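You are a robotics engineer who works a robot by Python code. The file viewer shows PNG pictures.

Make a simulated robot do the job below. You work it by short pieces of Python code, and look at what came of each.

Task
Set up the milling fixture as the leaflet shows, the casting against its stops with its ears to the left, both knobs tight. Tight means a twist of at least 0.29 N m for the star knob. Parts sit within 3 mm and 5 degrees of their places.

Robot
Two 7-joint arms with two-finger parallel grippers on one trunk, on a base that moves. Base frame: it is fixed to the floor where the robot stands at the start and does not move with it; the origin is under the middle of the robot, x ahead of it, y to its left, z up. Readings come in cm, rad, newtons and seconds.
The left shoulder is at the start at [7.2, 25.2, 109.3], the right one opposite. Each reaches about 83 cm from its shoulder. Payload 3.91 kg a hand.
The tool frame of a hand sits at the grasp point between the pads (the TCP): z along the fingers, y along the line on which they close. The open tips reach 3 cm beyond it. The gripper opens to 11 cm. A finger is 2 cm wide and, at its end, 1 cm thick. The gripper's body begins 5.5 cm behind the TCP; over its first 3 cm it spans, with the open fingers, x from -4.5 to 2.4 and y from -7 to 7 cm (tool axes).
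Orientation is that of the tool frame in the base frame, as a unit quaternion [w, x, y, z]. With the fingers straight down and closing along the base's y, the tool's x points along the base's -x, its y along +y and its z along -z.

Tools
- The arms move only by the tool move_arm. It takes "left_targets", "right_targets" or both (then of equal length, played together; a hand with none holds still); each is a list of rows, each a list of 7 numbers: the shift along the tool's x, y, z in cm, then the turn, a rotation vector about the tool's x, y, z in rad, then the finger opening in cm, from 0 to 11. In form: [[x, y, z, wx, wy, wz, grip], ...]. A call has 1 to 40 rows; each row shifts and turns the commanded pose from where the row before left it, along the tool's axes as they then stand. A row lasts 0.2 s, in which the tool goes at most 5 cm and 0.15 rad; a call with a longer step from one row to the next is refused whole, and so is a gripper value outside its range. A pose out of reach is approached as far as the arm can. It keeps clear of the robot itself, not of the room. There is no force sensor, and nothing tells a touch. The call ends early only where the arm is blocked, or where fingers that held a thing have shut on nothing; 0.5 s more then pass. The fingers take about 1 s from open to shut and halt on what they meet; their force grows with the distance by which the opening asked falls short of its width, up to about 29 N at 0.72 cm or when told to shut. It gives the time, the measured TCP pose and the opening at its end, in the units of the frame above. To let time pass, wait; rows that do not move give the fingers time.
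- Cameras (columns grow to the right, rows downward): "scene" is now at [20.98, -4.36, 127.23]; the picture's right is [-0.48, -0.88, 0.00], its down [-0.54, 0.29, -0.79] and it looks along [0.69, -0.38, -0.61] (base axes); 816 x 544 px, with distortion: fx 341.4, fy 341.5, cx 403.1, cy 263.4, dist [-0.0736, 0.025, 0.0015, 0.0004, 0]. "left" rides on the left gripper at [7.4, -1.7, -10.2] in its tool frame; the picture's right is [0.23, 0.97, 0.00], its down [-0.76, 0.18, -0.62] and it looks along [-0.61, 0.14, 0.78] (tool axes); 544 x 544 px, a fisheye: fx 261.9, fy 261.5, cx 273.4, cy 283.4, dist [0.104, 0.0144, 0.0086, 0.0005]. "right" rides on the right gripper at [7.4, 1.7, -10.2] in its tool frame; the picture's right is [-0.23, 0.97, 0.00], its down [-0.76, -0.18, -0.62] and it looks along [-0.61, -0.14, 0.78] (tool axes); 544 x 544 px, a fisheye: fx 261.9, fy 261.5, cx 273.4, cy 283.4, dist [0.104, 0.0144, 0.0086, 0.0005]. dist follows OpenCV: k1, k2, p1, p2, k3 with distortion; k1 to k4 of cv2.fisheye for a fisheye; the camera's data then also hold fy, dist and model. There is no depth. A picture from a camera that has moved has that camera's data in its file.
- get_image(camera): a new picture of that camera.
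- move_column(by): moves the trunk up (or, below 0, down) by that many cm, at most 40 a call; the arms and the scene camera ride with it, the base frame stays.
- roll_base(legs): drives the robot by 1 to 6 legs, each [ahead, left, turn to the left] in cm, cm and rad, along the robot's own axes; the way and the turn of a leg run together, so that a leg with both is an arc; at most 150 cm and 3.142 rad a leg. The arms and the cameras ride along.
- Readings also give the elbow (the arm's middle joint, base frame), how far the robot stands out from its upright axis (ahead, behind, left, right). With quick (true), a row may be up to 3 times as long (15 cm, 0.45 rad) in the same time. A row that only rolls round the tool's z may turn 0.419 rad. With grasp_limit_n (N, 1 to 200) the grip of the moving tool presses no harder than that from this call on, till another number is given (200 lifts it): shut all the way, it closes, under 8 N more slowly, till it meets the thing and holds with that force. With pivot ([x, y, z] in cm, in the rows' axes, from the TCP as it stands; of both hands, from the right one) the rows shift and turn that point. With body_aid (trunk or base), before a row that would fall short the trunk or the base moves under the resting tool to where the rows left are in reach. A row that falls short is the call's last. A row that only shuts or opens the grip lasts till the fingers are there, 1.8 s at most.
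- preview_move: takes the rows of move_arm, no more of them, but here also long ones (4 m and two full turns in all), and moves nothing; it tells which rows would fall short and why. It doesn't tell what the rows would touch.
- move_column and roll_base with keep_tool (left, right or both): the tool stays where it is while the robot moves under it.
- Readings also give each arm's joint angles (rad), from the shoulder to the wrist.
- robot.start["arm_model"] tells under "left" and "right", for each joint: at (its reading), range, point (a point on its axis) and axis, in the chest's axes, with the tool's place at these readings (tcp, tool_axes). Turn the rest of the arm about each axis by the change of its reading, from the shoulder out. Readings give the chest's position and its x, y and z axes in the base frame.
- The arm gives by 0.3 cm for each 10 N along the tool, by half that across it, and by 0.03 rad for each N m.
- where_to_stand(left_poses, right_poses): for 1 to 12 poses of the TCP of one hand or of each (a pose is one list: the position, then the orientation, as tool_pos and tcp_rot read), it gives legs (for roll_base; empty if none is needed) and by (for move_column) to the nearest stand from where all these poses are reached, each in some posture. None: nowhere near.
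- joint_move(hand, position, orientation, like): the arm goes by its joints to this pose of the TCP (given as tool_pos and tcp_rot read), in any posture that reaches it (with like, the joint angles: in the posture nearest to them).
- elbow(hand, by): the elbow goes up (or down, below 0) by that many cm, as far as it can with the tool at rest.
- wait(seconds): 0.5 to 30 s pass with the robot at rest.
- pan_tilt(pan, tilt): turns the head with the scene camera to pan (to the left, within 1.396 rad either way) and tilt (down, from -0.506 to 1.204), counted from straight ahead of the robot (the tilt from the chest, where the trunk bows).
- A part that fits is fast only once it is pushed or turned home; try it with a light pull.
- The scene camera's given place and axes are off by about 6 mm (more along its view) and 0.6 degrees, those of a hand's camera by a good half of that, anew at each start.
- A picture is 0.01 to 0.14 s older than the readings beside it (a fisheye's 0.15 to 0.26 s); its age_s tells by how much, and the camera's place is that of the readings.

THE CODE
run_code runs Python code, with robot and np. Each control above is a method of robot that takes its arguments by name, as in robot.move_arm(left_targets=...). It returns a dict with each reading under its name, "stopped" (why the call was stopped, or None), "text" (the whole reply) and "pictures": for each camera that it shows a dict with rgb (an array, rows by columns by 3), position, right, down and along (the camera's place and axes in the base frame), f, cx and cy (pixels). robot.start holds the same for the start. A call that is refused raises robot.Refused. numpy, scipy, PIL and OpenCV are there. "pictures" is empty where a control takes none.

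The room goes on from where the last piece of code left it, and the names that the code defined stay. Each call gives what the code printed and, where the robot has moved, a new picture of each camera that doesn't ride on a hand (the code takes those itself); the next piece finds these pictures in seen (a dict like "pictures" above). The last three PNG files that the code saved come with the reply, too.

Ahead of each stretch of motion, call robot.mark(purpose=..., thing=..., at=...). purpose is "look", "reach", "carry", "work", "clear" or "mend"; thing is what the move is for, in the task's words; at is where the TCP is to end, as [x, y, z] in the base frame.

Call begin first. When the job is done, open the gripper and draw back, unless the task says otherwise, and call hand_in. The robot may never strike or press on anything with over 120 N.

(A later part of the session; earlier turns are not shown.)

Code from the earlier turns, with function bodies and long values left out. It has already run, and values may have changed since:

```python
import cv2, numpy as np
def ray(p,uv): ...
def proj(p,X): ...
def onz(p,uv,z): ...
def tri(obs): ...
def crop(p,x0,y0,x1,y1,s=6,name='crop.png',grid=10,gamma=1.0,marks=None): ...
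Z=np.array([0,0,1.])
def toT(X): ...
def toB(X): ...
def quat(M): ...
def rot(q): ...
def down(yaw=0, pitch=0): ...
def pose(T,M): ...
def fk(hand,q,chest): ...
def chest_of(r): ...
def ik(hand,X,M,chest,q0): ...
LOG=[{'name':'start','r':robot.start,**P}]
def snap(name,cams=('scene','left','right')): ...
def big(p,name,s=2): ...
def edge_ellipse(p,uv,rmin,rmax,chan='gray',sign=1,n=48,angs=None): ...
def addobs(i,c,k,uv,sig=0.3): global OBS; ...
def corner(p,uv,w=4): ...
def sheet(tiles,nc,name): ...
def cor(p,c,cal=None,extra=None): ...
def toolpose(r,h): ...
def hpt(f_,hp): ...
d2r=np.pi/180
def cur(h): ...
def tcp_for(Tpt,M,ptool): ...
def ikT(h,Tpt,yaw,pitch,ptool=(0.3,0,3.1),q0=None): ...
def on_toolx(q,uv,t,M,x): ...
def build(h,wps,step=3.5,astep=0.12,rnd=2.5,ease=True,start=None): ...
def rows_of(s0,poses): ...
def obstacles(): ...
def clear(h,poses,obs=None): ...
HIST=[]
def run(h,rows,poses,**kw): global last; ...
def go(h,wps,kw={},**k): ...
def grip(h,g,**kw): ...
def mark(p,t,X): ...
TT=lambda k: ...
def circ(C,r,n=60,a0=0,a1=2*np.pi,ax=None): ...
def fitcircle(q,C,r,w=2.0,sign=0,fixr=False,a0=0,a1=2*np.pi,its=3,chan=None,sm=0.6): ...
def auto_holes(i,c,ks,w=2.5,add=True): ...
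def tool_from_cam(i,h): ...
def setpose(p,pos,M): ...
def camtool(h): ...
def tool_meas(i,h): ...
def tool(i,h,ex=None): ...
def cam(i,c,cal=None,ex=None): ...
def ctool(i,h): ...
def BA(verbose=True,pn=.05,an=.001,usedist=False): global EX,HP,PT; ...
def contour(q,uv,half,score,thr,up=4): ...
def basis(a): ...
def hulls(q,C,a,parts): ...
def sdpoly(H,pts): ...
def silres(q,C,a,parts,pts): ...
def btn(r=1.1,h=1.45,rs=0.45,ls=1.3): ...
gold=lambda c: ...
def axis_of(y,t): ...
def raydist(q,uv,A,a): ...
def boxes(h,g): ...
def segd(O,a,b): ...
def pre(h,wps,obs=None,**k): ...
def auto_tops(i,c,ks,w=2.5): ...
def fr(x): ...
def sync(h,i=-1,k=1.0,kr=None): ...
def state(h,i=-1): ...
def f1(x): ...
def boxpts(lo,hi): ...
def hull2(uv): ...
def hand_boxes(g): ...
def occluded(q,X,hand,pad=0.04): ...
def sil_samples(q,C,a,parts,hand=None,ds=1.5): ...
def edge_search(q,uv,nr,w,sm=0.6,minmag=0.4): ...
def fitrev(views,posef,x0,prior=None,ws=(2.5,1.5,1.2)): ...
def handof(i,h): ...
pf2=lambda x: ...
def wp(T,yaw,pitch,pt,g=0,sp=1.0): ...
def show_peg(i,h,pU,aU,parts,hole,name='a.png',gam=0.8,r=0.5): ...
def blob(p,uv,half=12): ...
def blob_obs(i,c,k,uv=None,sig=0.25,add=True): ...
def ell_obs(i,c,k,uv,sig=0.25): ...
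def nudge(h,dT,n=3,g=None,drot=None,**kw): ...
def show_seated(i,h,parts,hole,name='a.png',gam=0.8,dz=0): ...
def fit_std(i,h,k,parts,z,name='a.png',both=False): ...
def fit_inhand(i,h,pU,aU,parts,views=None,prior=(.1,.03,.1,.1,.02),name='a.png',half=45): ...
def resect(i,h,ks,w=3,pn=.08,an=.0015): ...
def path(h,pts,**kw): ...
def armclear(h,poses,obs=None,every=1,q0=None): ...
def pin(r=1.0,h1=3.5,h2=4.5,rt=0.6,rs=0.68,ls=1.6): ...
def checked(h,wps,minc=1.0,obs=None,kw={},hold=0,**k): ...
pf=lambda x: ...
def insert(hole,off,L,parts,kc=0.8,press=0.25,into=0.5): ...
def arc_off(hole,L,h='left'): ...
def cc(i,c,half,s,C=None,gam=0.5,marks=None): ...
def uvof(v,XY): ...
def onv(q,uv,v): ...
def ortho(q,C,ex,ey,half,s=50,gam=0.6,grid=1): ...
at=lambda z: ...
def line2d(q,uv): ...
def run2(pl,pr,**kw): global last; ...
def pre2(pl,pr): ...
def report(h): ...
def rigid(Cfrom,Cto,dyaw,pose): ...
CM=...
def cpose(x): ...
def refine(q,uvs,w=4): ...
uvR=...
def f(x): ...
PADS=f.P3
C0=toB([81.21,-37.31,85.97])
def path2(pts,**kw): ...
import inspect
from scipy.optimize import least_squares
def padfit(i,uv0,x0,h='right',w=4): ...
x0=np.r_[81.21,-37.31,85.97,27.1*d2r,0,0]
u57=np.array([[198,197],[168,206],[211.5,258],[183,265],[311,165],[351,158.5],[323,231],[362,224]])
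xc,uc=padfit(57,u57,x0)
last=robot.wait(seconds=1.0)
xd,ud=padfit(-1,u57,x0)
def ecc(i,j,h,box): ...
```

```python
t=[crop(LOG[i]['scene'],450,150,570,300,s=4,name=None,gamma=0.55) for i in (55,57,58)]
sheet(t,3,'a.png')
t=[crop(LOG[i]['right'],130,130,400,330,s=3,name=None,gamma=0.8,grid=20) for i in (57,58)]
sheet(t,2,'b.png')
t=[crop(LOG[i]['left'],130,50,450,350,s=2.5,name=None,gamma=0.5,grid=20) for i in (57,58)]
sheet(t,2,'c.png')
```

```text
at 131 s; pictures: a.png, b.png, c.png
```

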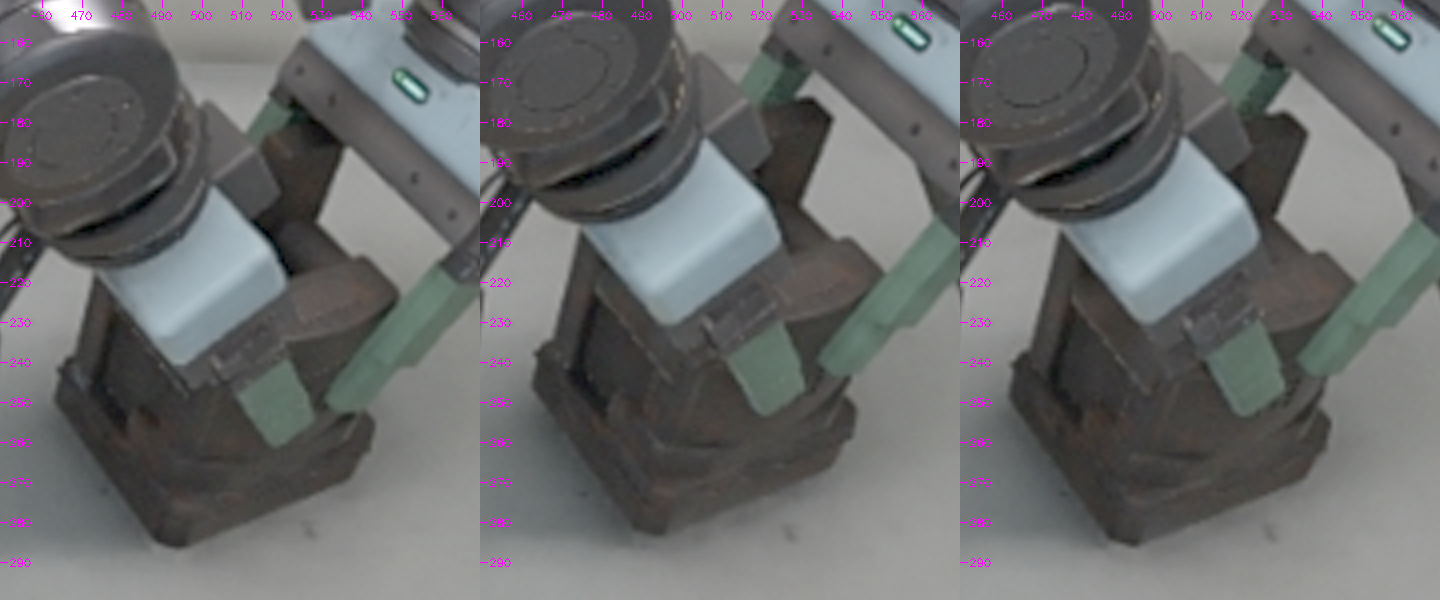

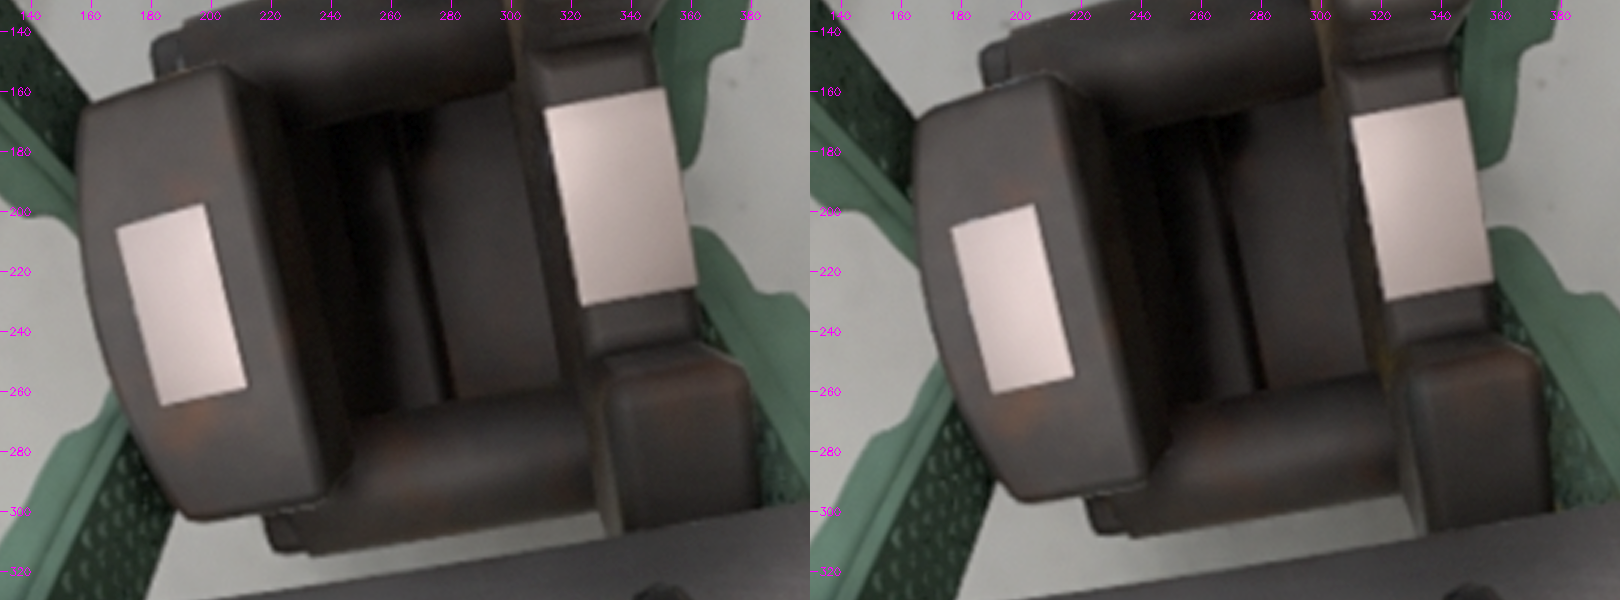

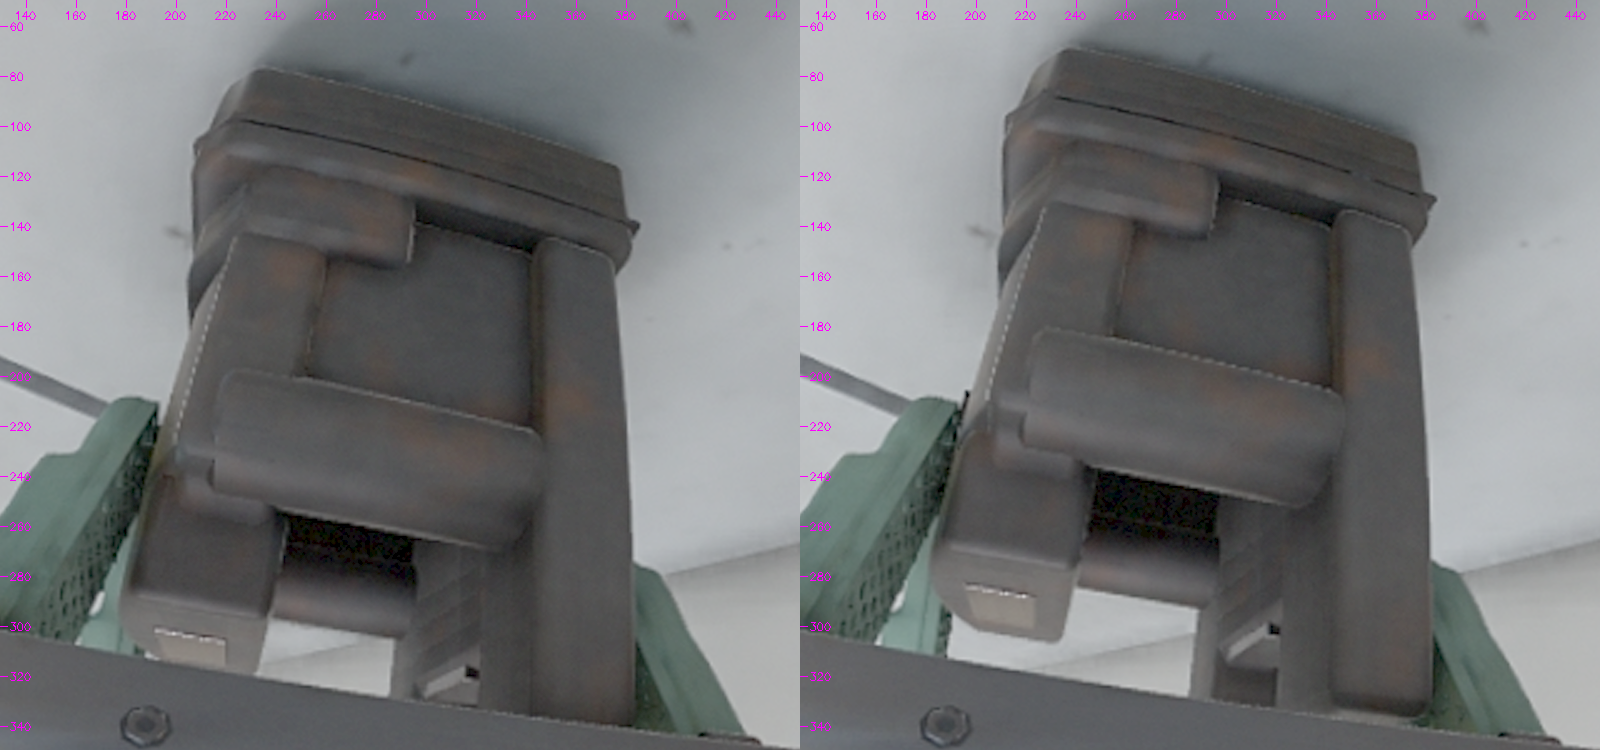

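```python
u58=np.array([[204,197],[176.5,205],[217.5,254],[190,260.5],[309.5,168],[346.5,162],[321,229],[357,222.5]])
xd,ud=padfit(58,u58,x0)
for hh in HIST[-8:]:
    r=hh[2]; h=hh[0]; print(h,r['time_s'],'cmd',toT(hh[1][0]).round(2),hh[1][2],'meas',toT(np.array(r[h+'_tool_pos'])).round(2),'gap',r[h+'_finger_gap'],r['stopped'], r['chest position'])
print([(i,l['name']) for i,l in enumerate(LOG)])
print(CM)
```

```text
58 bottom [ 81.46 -37.29  86.14] yaw/tilt [28.27 -0.29 -0.21] top [ 81.39 -37.26  98.78] top in tool [2.476 0.001 0.892] top-tcp [-1.182  2.338  0.244] rms 0.6
left 100.9 cmd [59.99 12.18 95.59] 0.0 meas [60.1  12.08 95.63] gap 1.92 None [17.89, -3.81, 120.71]
left 101.9 cmd [59.99 12.18 94.03] 0.0 meas [60.02 12.19 94.21] gap 1.92 None [17.84, -3.77, 120.72]
left 102.5 cmd [59.99 12.18 94.03] 3.0 meas [60.27 12.29 93.95] gap 3.03 None [17.91, -3.82, 120.71]
left 105.5 cmd [ 69.53  37.8  103.86] 6.0 meas [ 57.68  37.84 103.81] gap 5.95 None [17.88, -3.81, 120.72]
right 110.1 cmd [ 81.18 -37.76 105.35] 11.0 meas [ 81.22 -37.71 105.43] gap 11.01 None [27.09, -11.08, 120.73]
right 111.7 cmd [ 81.19 -37.32  96.  ] 11.0 meas [ 81.3  -37.09  96.18] gap 11.01 None [27.12, -11.1, 120.68]
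right 112.8 cmd [ 81.19 -37.32  96.  ] 0.0 meas [ 81.17 -37.08  96.07] gap 9.1 None [27.07, -11.1, 120.68]
right 114.0 cmd [ 81.19 -37.32  98.  ] 0.0 meas [ 81.23 -37.2   96.83] gap 9.08 None [27.19, -11.34, 120.73]
[(0, 'start'), (1, 'stand'), (2, 'above g3'), (3, 'at g3'), (4, 'grasp g3'), (5, 'hover p1'), (6, 'fallen'), (7, 'backed'), (8, 'above fallen'), (9, 'at fallen'), (10, 'closed'), (11, 'lifted'), (12, 'hover p1'), (13, 'mouth p1'), (14, 'released p1'), (15, 'above g2'), (16, 'grasp g2'), (17, 'lifted g2'), (18, 'hover p3'), (19, 'low p3'), (20, 'mouth p3'), (21, 'home p3'), (22, 'above g1'), (23, 'grasp g1'), (24, 'hover p2'), (25, 'low p2'), (26, 'mouth p2'), (27, 'home p2'), (28, 'above k3'), (29, 'grasp k3'), (30, 'hover hC'), (31, 'mouth hC'), (32, 'home hC'), (33, 'pressed'), (34, 'pulled'), (35, 'above k2'), (36, 'grasp k2'), (37, 'hover hB'), (38, 'low hB'), (39, 'mouth hB'), (40, 'home hB'), (41, 'above k1'), (42, 'grasp k1'), (43, 'hover hA'), (44, 'mouth hA'), (45, 'home hA'), (46, 'pins done'), (47, 'fwd'), (48, 'above casting'), (49, 'at casting'), (50, 'grasp casting'), (51, 'lift casting'), (52, 'at casting stand'), (53, 'two hover'), (54, 'two at'), (55, 'two closed'), (56, 'two lifted'), (57, 'two lifted b'), (58, 'two wait')]
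[[ 5.1   5.6   2.4 ]
 [-4.2   5.6   2.4 ]
 [ 4.45  5.3  14.4 ]
 [ 2.9   5.3  14.4 ]
 [ 4.45  2.4  14.4 ]
 [ 4.45 -5.3  14.4 ]
 [ 4.45 -2.4  14.4 ]
 [-2.28  1.42 12.58]
 [-3.7   1.42 12.58]
 [-2.28 -1.42 12.58]
 [-3.7  -1.42 12.58]
 [ 2.75  1.42 12.58]
 [ 4.38  1.42 12.58]
 [ 2.75 -1.42 12.58]
 [ 4.38 -1.42 12.58]
 [ 5.    5.4   0.  ]
 [-4.1   5.4   0.  ]]
at 131 s; pictures: none, as the robot has not moved
```

```python
for k,hh in enumerate(HIST):
    r=hh[2]; h=hh[0]; print(k,h,r['time_s'],'cmd',toT(hh[1][0]).round(2),hh[1][2],'err',toT(np.array(r[h+'_tool_pos'])-hh[1][0]).round(2),'gap',r[h+'_finger_gap'],r['stopped'])
print([(i,LOG[i]['name'],LOG[i]['r']['time_s']) for i in range(28,59)])
t=[crop(LOG[i]['right'],100,60,460,400,s=1.5,name=None,gamma=0.55,grid=20) for i in (48,49,50,51,52,53)]
sheet(t,3,'a.png')
t=[crop(LOG[i]['left'],100,20,460,360,s=2.2,name=None,gamma=0.5,grid=20) for i in (53,54)]
sheet(t,2,'b.png')
```

```text
0 left 6.6 cmd [55.18 32.81 95.4 ] 4.0 err [-0.06  0.02 -0.1 ] gap 3.93 None
1 left 8.8 cmd [55.85 32.98 91.61] 3.4 err [-0.04 -0.01 -0.  ] gap 3.53 None
2 left 9.7 cmd [55.63 33.03 91.61] 0.0 err [-0.06 -0.06  0.01] gap 2.07 None
3 left 11.9 cmd [59.2   9.06 95.41] 0.0 err [-4.57  6.37  2.02] gap 0.02 stopped in row 10 (left hand): the held thing left the tool; the commanded pose is now the measured one
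4 left 16.3 cmd [54.63 23.76 91.98] 4.0 err [-0.15 -0.05  0.03] gap 3.93 None
5 left 17.6 cmd [54.73 25.16 88.88] 3.4 err [0.05 0.08 0.12] gap 3.34 None
6 left 18.9 cmd [54.61 25.18 88.8 ] 0.0 err [0.15 0.15 0.09] gap 2.09 None
7 left 20.1 cmd [54.62 25.3  91.33] 0.0 err [0.05 0.19 0.04] gap 2.09 None
8 left 24.6 cmd [58.06 10.   93.51] 0.0 err [-0.07  0.14  0.19] gap 2.09 None
9 left 25.7 cmd [58.07  9.96 92.49] 0.0 err [ 0.02  0.18 -0.03] gap 2.09 None
10 left 26.8 cmd [58.07  9.96 92.11] 3.2 err [-0.08 -0.04 -0.08] gap 3.18 None
11 left 29.8 cmd [55.27 37.74 94.7 ] 3.6 err [-0.02  0.13  0.13] gap 3.59 None
12 left 32.2 cmd [55.17 37.77 91.65] 0.0 err [ 0.07 -0.03 -0.03] gap 2.11 None
13 left 33.5 cmd [55.17 37.77 94.25] 0.0 err [ 0.01  0.07 -0.04] gap 2.11 None
14 left 37.1 cmd [63.39  3.6  95.39] 0.0 err [ 0.15 -0.18 -0.1 ] gap 2.11 None
15 left 37.9 cmd [63.29  3.77 94.54] 0.0 err [ 0.03 -0.03 -0.14] gap 2.11 None
16 left 39.1 cmd [63.29  3.68 93.84] 0.0 err [ 0.12 -0.08 -0.05] gap 2.11 None
17 left 40.1 cmd [63.29  3.71 92.34] 0.0 err [ 0.12 -0.12  0.21] gap 2.11 None
18 left 40.8 cmd [63.29  3.71 92.34] 3.3 err [-0.3  -0.3   0.11] gap 3.21 None
19 left 44.5 cmd [55.12 42.48 94.62] 3.6 err [ 0.14 -0.14 -0.06] gap 3.62 None
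20 left 46.6 cmd [55.17 42.52 91.68] 0.0 err [-0.05  0.01 -0.11] gap 2.08 None
21 left 51.4 cmd [67.23  8.7  96.22] 0.0 err [ 0.11 -0.09 -0.24] gap 2.09 None
22 left 53.9 cmd [67.16  8.9  94.64] 0.0 err [ 0.14 -0.1  -0.09] gap 2.09 None
23 left 55.1 cmd [67.1   8.82 93.79] 0.0 err [ 0.14 -0.09 -0.13] gap 2.09 None
24 left 56.0 cmd [67.1   8.82 92.7 ] 0.0 err [ 0.08 -0.12 -0.19] gap 2.09 None
25 left 56.8 cmd [67.1   8.82 92.8 ] 3.2 err [-0.04 -0.14 -0.2 ] gap 3.21 None
26 left 60.3 cmd [61.17 32.4  96.42] 3.4 err [-0.12  0.02 -0.08] gap 3.21 None
27 left 64.8 cmd [61.32 32.49 93.25] 0.0 err [-0.1   0.06 -0.05] gap 1.89 None
28 left 69.3 cmd [70.06  4.78 97.42] 0.0 err [ 0.07 -0.01 -0.07] gap 1.89 None
29 left 70.6 cmd [70.11  4.84 95.52] 0.0 err [ 0.07 -0.08 -0.04] gap 1.89 None
30 left 71.7 cmd [70.11  4.84 94.02] 0.0 err [0.02 0.03 0.19] gap 1.89 None
31 left 72.2 cmd [70.11  4.84 93.67] 0.0 err [0.01 0.05 0.54] gap 1.88 None
32 left 73.1 cmd [70.11  4.84 94.52] 0.0 err [ 0.09  0.04 -0.07] gap 1.88 None
33 left 73.8 cmd [70.11  4.84 94.17] 0 err [0.01 0.04 0.05] gap 1.89 None
34 left 74.4 cmd [70.11  4.84 94.17] 3.3 err [ 0.06 -0.14 -0.07] gap 3.33 None
35 left 78.1 cmd [60.92 36.77 96.39] 3.3 err [-0.18  0.08  0.03] gap 3.33 None
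36 left 80.1 cmd [61.06 36.81 93.16] 0.0 err [0.   0.06 0.16] gap 1.91 None
37 left 84.5 cmd [66.78 11.8  97.32] 0.0 err [ 0.37 -0.02  0.06] gap 1.91 None
38 left 85.4 cmd [66.46 11.95 96.44] 0.0 err [ 0.12 -0.02  0.01] gap 1.91 None
39 left 86.8 cmd [66.73 11.86 95.6 ] 0.0 err [ 0.05  0.01 -0.07] gap 1.91 None
40 left 88.0 cmd [66.73 11.86 94.39] 0.0 err [0.06 0.03 0.01] gap 1.93 None
41 left 88.6 cmd [66.73 11.86 94.39] 2.9 err [ 0.11 -0.16  0.  ] gap 2.91 None
42 left 92.9 cmd [60.98 41.89 96.32] 3.3 err [ 0.08  0.06 -0.08] gap 3.2 None
43 left 95.1 cmd [60.98 41.95 93.16] 0.0 err [-0.01  0.08 -0.09] gap 1.92 None
44 left 99.5 cmd [60.   12.1  96.87] 0.0 err [ 0.   -0.14 -0.17] gap 1.92 None
45 left 100.9 cmd [59.99 12.18 95.59] 0.0 err [ 0.12 -0.1   0.04] gap 1.92 None
46 left 101.9 cmd [59.99 12.18 94.03] 0.0 err [0.03 0.01 0.18] gap 1.92 None
47 left 102.5 cmd [59.99 12.18 94.03] 3.0 err [ 0.29  0.11 -0.08] gap 3.03 None
48 left 105.5 cmd [ 69.53  37.8  103.86] 6.0 err [-11.85   0.04  -0.05] gap 5.95 None
49 right 110.1 cmd [ 81.18 -37.76 105.35] 11.0 err [0.05 0.05 0.08] gap 11.01 None
50 right 111.7 cmd [ 81.19 -37.32  96.  ] 11.0 err [0.12 0.23 0.18] gap 11.01 None
51 right 112.8 cmd [ 81.19 -37.32  96.  ] 0.0 err [-0.02  0.24  0.07] gap 9.1 None
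52 right 114.0 cmd [ 81.19 -37.32  98.  ] 0.0 err [ 0.05  0.12 -1.17] gap 9.08 None
[(28, 'above k3', 62.5), (29, 'grasp k3', 64.8), (30, 'hover hC', 69.3), (31, 'mouth hC', 70.6), (32, 'home hC', 71.7), (33, 'pressed', 72.2), (34, 'pulled', 73.1), (35, 'above k2', 78.1), (36, 'grasp k2', 80.1), (37, 'hover hB', 84.5), (38, 'low hB', 85.4), (39, 'mouth hB', 86.8), (40, 'home hB', 88.0), (41, 'above k1', 92.9), (42, 'grasp k1', 95.1), (43, 'hover hA', 99.5), (44, 'mouth hA', 100.9), (45, 'home hA', 101.9), (46, 'pins done', 105.5), (47, 'fwd', 107.1), (48, 'above casting', 110.1), (49, 'at casting', 111.7), (50, 'grasp casting', 112.8), (51, 'lift casting', 114.0), (52, 'at casting stand', 122.2), (53, 'two hover', 125.0), (54, 'two at', 126.7), (55, 'two closed', 128.0), (56, 'two lifted', 130.2), (57, 'two lifted b', 130.2), (58, 'two wait', 131.2)]
at 131 s; pictures: a.png, b.png
```

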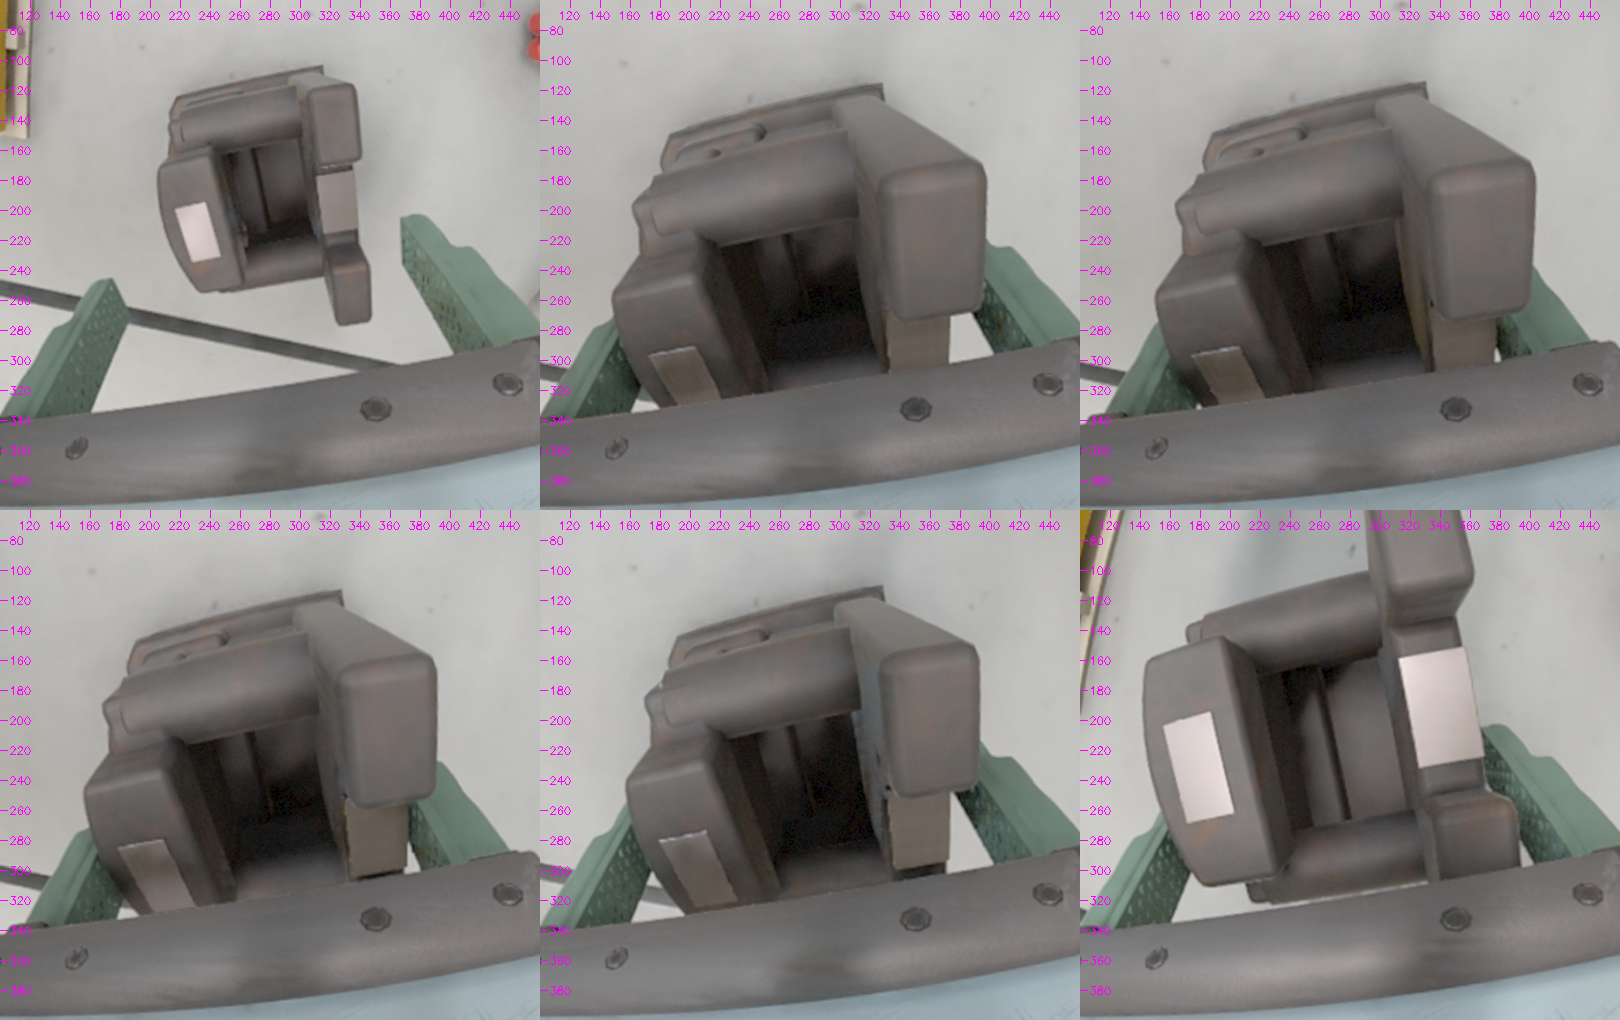

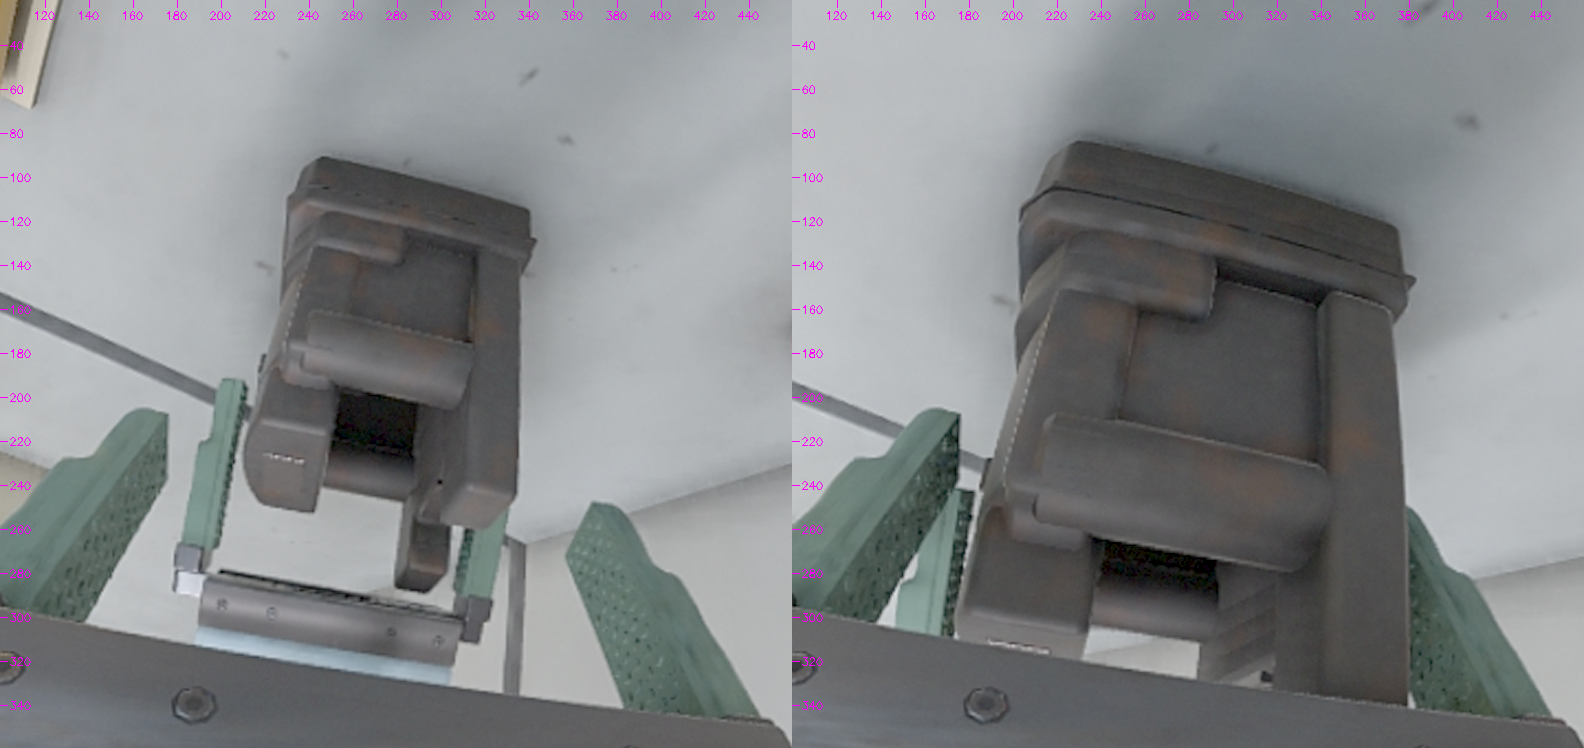

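```python
for i in (49,50,51,52): print(i,toT(tool(i,'right')[0]).round(2),toT(tool_meas(i,'right')[0]).round(2),LOG[i]['right']['age_s'],LOG[i]['scene']['age_s'] if 'scene' in LOG[i] else None,LOG[i]['r']['right_joint angles'],LOG[i]['r']['right_tcp_rot'],LOG[i]['r']['right_finger_gap'])
for i in (54,55,56,58):
    print(i,LOG[i]['r']['left_joint angles'],LOG[i]['r']['right_joint angles'],LOG[i]['r']['chest position'],LOG[i]['r']['chest axes'][0])
print(robot.start['arm_model']['right'])
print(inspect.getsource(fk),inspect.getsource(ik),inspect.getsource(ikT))
t=[crop(LOG[i]['right'],150,140,420,340,s=3,name=None,gamma=0.55,grid=20) for i in (50,51,52,49)]
sheet(t,2,'a.png')
c=proj(cam(50,'scene'),C0+8*Z); 
t=[crop(LOG[i]['scene'],c[0]-65,c[1]-80,c[0]+65,c[1]+70,s=6,name=None,gamma=0.5) for i in (50,51)]
sheet(t,2,'b.png')
```

```text
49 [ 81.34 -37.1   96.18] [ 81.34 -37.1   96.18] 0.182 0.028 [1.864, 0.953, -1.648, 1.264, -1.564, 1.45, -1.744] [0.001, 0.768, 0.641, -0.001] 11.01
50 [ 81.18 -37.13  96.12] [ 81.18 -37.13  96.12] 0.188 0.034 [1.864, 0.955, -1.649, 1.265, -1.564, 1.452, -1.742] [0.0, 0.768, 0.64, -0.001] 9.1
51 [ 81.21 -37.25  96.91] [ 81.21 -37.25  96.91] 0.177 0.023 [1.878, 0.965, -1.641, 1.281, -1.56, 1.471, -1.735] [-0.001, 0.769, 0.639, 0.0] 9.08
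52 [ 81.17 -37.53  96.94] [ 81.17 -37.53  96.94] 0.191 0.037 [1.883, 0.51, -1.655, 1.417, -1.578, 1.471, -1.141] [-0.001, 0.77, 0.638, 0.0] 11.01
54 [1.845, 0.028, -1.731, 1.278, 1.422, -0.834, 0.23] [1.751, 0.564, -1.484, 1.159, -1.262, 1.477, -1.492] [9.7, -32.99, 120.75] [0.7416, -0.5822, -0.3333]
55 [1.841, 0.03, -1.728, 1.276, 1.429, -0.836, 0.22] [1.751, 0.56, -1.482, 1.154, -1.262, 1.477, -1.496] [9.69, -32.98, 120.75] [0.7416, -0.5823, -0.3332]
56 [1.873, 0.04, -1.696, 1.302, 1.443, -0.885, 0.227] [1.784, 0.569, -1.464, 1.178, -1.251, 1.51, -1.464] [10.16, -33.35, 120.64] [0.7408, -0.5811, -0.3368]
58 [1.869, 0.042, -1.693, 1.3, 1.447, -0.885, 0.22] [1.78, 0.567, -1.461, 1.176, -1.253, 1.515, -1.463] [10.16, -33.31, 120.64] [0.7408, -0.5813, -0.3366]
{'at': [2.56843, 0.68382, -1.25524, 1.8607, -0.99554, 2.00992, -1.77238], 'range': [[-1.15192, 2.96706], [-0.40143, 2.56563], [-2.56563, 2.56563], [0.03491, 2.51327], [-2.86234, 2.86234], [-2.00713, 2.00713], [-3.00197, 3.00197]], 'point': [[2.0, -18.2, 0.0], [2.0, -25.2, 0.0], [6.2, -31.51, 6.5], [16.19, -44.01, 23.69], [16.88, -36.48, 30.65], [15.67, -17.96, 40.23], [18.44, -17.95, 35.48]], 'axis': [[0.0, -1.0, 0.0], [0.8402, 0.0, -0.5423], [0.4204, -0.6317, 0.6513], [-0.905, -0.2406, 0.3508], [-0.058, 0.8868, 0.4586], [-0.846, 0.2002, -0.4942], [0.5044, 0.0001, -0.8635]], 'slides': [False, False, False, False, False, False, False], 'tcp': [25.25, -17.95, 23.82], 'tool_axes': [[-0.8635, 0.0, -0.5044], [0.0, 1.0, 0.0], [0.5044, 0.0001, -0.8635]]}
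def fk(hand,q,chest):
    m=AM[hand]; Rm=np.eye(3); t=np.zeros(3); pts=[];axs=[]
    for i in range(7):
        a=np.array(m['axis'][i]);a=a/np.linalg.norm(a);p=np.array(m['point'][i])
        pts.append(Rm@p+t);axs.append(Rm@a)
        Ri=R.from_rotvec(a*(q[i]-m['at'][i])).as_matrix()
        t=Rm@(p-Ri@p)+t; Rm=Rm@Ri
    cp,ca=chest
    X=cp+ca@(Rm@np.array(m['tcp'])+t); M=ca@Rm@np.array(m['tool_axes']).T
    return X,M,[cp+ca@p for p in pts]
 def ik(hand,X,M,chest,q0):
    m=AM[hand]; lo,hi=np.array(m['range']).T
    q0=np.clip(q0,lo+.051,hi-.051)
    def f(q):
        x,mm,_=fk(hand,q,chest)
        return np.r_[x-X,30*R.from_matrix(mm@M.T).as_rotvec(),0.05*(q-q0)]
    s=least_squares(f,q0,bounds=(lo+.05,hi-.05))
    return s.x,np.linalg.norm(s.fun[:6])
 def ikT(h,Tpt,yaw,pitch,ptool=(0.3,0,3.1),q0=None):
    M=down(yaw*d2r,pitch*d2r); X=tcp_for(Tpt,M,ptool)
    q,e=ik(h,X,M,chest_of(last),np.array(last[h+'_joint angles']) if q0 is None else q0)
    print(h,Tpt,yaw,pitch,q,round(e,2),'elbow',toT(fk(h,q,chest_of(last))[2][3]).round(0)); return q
at 131 s; pictures: a.png, b.png
```

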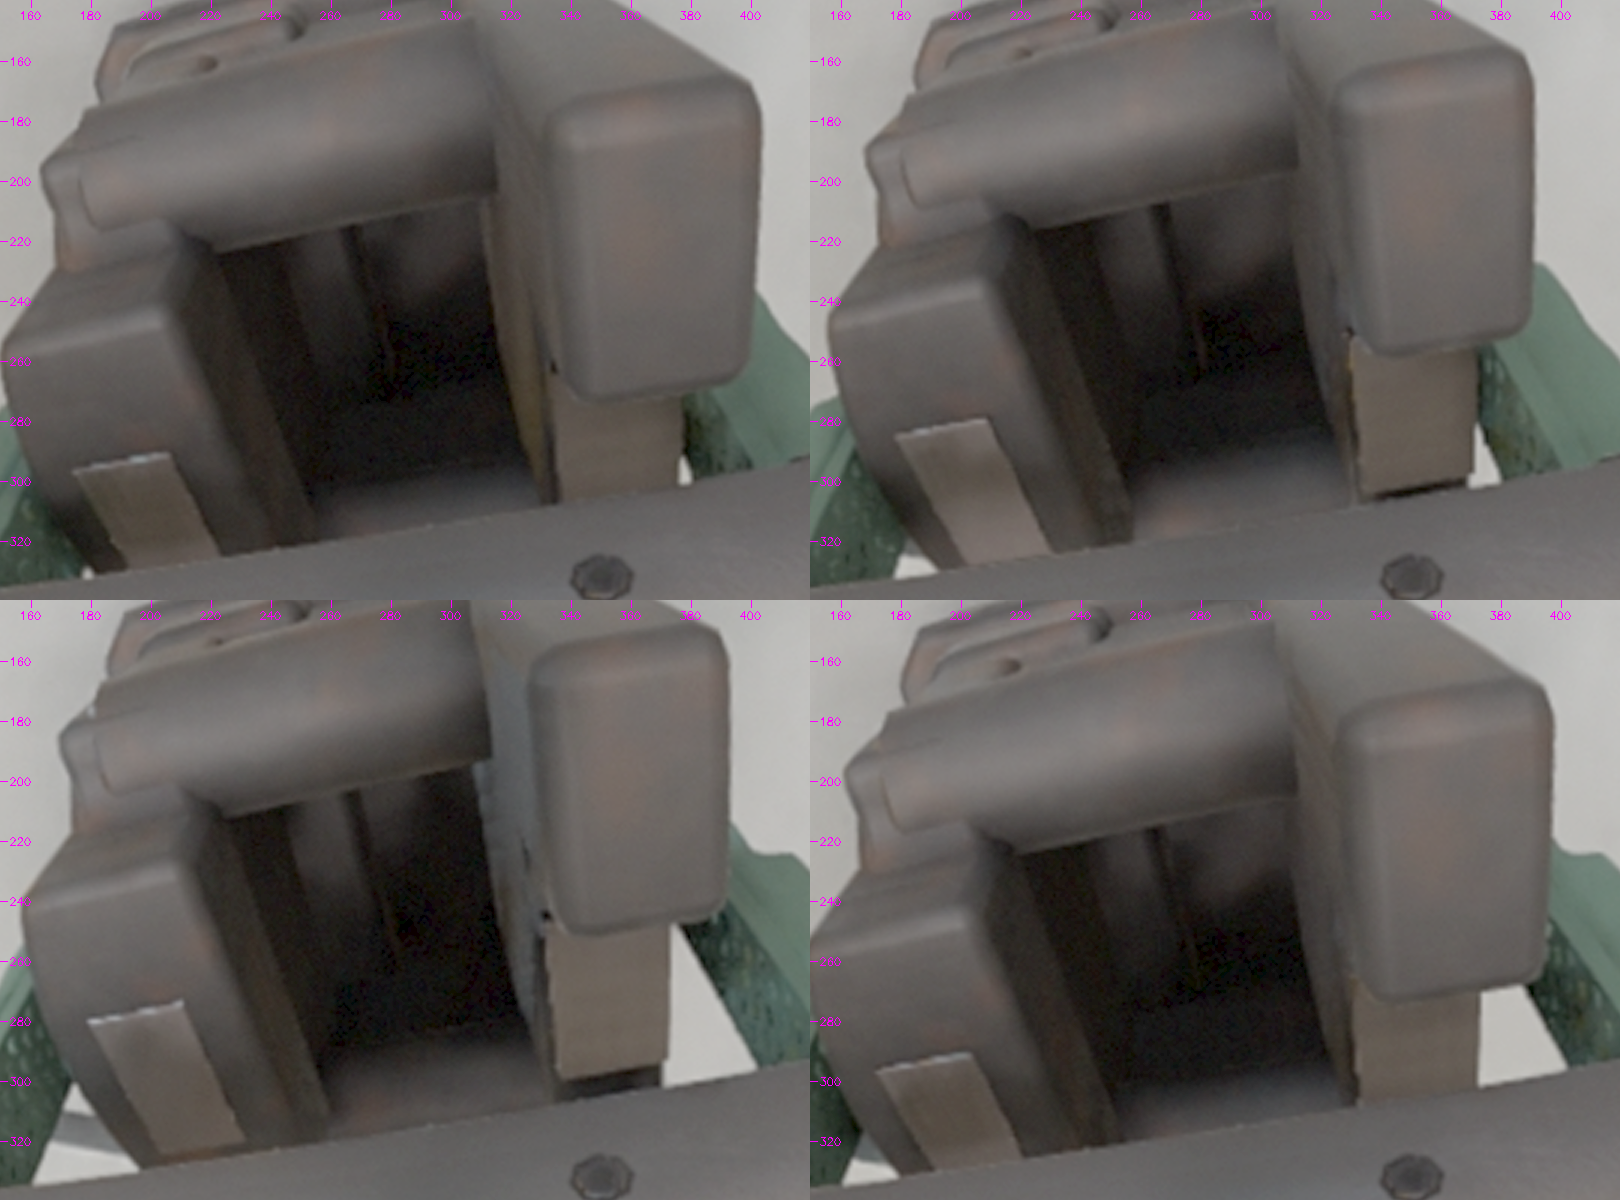

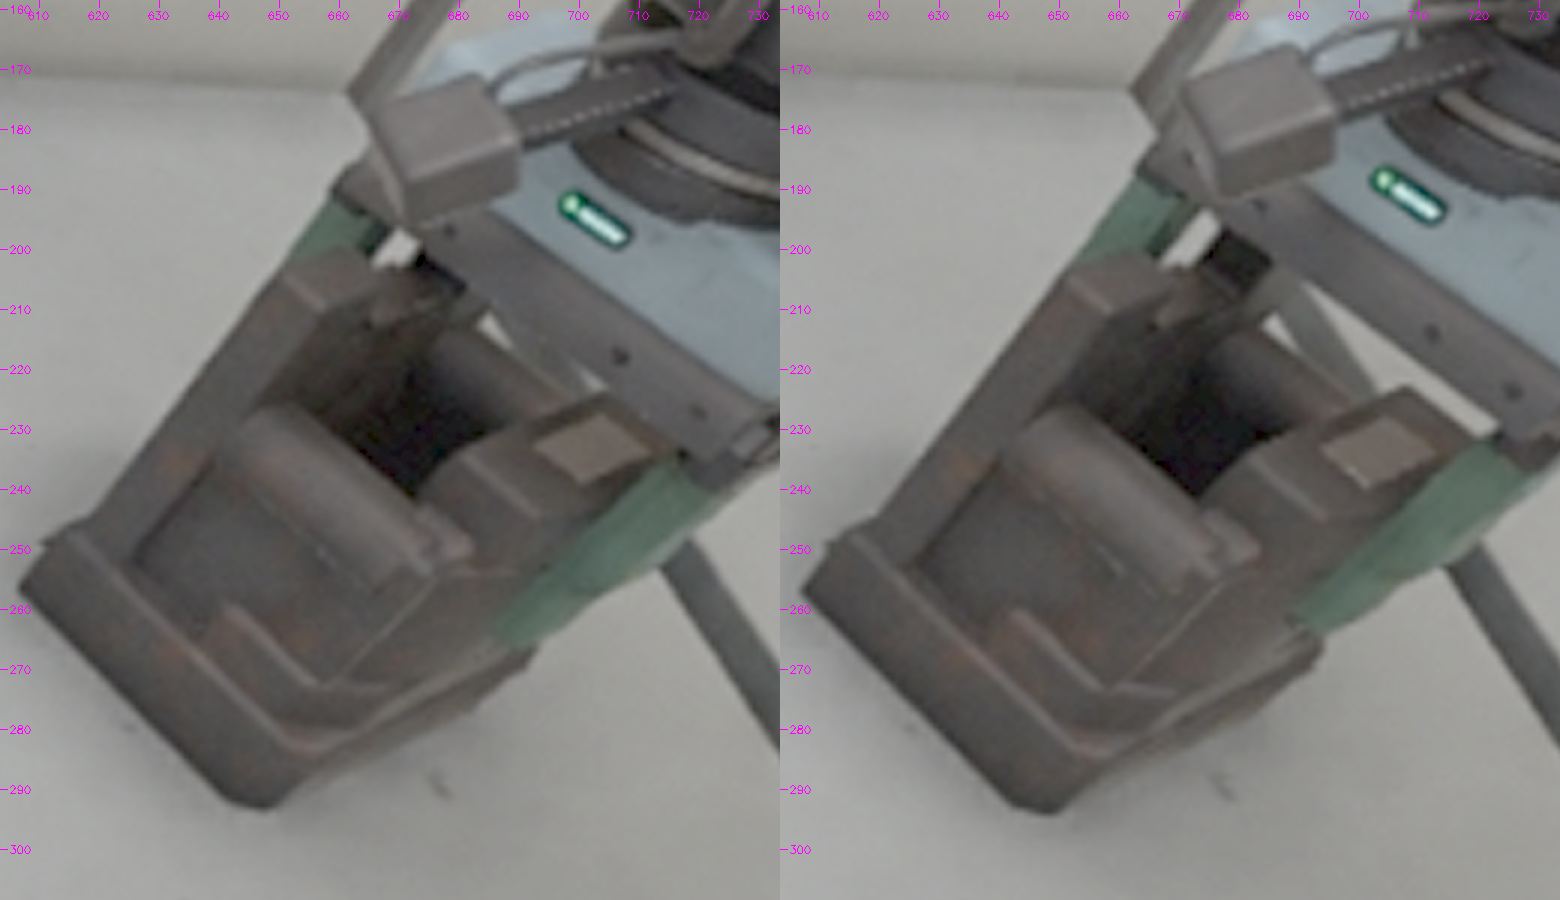

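```python
import linecache
fn=run2.__code__.co_filename; print(fn, padfit.__code__.co_filename)
import re
pat=re.sub(r'\d+',r'\\d+',re.escape(fn))
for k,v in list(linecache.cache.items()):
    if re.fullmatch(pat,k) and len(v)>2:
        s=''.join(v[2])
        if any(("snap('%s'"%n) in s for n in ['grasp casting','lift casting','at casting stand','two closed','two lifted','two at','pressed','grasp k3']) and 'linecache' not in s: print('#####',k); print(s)
```

```text
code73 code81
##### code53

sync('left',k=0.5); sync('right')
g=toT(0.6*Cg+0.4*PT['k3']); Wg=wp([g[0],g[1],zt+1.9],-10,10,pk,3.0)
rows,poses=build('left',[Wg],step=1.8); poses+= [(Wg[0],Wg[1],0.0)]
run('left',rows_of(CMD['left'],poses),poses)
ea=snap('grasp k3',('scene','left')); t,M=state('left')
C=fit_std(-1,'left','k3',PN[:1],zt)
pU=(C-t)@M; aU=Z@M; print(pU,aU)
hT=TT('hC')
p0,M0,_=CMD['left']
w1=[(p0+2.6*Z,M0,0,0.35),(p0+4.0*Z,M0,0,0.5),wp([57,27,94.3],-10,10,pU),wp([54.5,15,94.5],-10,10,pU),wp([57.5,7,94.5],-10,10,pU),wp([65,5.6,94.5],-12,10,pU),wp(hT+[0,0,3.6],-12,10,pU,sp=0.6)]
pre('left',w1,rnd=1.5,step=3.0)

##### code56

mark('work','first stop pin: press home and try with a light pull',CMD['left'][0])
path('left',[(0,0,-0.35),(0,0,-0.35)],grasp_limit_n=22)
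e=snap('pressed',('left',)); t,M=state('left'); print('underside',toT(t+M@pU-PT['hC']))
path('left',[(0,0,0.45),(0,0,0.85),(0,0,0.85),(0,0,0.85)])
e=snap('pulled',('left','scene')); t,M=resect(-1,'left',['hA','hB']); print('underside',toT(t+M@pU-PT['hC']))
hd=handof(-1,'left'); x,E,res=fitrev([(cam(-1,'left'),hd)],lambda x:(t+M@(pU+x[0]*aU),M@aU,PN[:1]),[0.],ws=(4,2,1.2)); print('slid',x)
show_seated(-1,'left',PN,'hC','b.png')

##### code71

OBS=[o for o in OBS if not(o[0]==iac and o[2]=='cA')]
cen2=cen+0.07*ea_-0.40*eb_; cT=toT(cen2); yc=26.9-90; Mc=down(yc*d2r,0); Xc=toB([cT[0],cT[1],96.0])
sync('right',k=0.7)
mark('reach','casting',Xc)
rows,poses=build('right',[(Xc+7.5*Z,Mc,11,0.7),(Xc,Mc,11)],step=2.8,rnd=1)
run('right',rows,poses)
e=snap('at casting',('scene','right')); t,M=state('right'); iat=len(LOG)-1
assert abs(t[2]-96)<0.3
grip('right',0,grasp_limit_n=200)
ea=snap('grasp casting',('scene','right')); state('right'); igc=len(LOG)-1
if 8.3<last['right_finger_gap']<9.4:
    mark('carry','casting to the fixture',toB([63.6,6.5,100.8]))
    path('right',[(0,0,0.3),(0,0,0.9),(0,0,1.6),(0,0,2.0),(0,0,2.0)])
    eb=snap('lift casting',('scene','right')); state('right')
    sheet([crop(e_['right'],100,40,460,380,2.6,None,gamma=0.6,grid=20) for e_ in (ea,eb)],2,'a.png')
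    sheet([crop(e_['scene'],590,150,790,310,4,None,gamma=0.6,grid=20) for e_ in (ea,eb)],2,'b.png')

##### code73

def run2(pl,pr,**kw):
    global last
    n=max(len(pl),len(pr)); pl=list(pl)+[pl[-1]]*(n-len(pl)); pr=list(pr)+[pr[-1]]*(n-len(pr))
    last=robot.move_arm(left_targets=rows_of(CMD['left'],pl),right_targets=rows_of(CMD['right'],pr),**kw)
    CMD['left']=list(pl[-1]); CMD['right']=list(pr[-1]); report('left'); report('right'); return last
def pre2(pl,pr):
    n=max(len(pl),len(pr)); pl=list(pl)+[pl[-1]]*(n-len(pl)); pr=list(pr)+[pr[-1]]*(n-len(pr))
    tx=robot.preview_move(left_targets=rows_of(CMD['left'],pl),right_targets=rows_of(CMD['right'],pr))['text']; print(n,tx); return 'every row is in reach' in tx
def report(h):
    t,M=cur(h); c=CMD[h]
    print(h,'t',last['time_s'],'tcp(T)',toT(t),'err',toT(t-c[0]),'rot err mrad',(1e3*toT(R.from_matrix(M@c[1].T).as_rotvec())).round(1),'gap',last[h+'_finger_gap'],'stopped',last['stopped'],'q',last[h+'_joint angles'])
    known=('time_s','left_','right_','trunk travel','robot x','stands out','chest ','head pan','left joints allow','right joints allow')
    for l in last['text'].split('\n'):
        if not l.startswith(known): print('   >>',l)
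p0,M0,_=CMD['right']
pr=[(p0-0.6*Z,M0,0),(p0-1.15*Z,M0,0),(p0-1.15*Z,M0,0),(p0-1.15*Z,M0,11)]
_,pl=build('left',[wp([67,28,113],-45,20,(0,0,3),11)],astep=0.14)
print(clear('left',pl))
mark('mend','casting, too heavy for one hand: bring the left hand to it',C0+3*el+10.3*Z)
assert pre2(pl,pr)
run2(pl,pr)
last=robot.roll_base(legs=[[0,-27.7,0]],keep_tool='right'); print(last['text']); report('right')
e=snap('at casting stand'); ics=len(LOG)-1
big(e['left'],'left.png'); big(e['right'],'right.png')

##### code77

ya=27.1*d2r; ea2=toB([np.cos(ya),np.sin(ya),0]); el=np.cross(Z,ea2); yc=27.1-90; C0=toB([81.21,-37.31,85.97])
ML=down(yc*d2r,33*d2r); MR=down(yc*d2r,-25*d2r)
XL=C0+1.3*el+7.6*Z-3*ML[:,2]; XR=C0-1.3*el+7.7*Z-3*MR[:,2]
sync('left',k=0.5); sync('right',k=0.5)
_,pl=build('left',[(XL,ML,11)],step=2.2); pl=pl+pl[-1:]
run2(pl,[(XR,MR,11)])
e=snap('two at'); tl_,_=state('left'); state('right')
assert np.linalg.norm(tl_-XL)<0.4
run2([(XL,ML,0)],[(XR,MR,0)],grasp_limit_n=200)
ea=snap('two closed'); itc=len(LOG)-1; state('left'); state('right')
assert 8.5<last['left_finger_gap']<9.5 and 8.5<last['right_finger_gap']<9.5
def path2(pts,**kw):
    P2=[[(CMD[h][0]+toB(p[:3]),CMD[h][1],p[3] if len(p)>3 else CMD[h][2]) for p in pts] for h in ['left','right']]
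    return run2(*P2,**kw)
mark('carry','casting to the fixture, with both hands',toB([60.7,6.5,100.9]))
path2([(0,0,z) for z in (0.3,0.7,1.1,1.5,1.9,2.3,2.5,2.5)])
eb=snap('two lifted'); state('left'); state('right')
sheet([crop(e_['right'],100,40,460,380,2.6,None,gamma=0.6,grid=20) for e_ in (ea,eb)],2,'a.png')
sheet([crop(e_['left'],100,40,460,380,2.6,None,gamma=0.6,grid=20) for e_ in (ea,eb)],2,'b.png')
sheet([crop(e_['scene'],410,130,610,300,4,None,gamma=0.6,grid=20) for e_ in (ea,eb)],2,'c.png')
at 131 s; pictures: none, as the robot has not moved
```

```python
def CP(P,C=C0,ya_=27.1*d2r):
    ea=toB([np.cos(ya_),np.sin(ya_),0]); eb=np.cross(Z,ea); P=np.array(P,float).reshape(-1,3)
    return C+P[:,:1]*ea+P[:,1:2]*eb+P[:,2:]*Z
def CPi(X,C=C0,ya_=27.1*d2r):
    ea=toB([np.cos(ya_),np.sin(ya_),0]); eb=np.cross(Z,ea); return np.array([(X-C)@ea,(X-C)@eb,(X-C)@Z]).T
def enh(c,lo=0,hi=70,g=0.7): return (255*np.clip((c.astype(float)-lo)/(hi-lo),0,1)**g).astype(np.uint8)
for i,c in [(52,'left'),(53,'left'),(54,'left'),(48,'right'),(49,'right'),(53,'right'),(49,'scene'),(52,'scene')]: print(i,c,CPi(cam(i,c)['position']).round(1))
crop(enh(LOG[54]['left']['rgb']),160,70,400,330,s=4,name='a.png')
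crop(enh(LOG[53]['left']['rgb']),200,80,350,270,s=5.5,name='b.png')
c=proj(cam(52,'left'),C0+7*Z); print(c)
t=[crop(enh(LOG[52]['left']['rgb'],hi=90),c[0]-40,c[1]-45,c[0]+40,c[1]+45,s=9,name=None)]
c=proj(cam(52,'scene'),C0+7*Z)
t+=[crop(enh(LOG[52]['scene']['rgb'],hi=90),c[0]-50,c[1]-40,c[0]+30,c[1]+50,s=9,name=None)]
sheet(t,2,'c.png')
```

```text
52 left [-1.2 50.1 36.9]
53 left [-1.5 19.8 23.1]
54 left [-1.7 14.3 14.6]
48 right [ 1.4  6.6 29.6]
49 right [ 2.   7.1 20.4]
53 right [ 1.8 -0.6 22.6]
49 scene [-15.2  58.3  50.9]
52 scene [-28.3  33.5  50.9]
[170.367 266.81 ]
at 131 s; pictures: a.png, b.png, c.png
```

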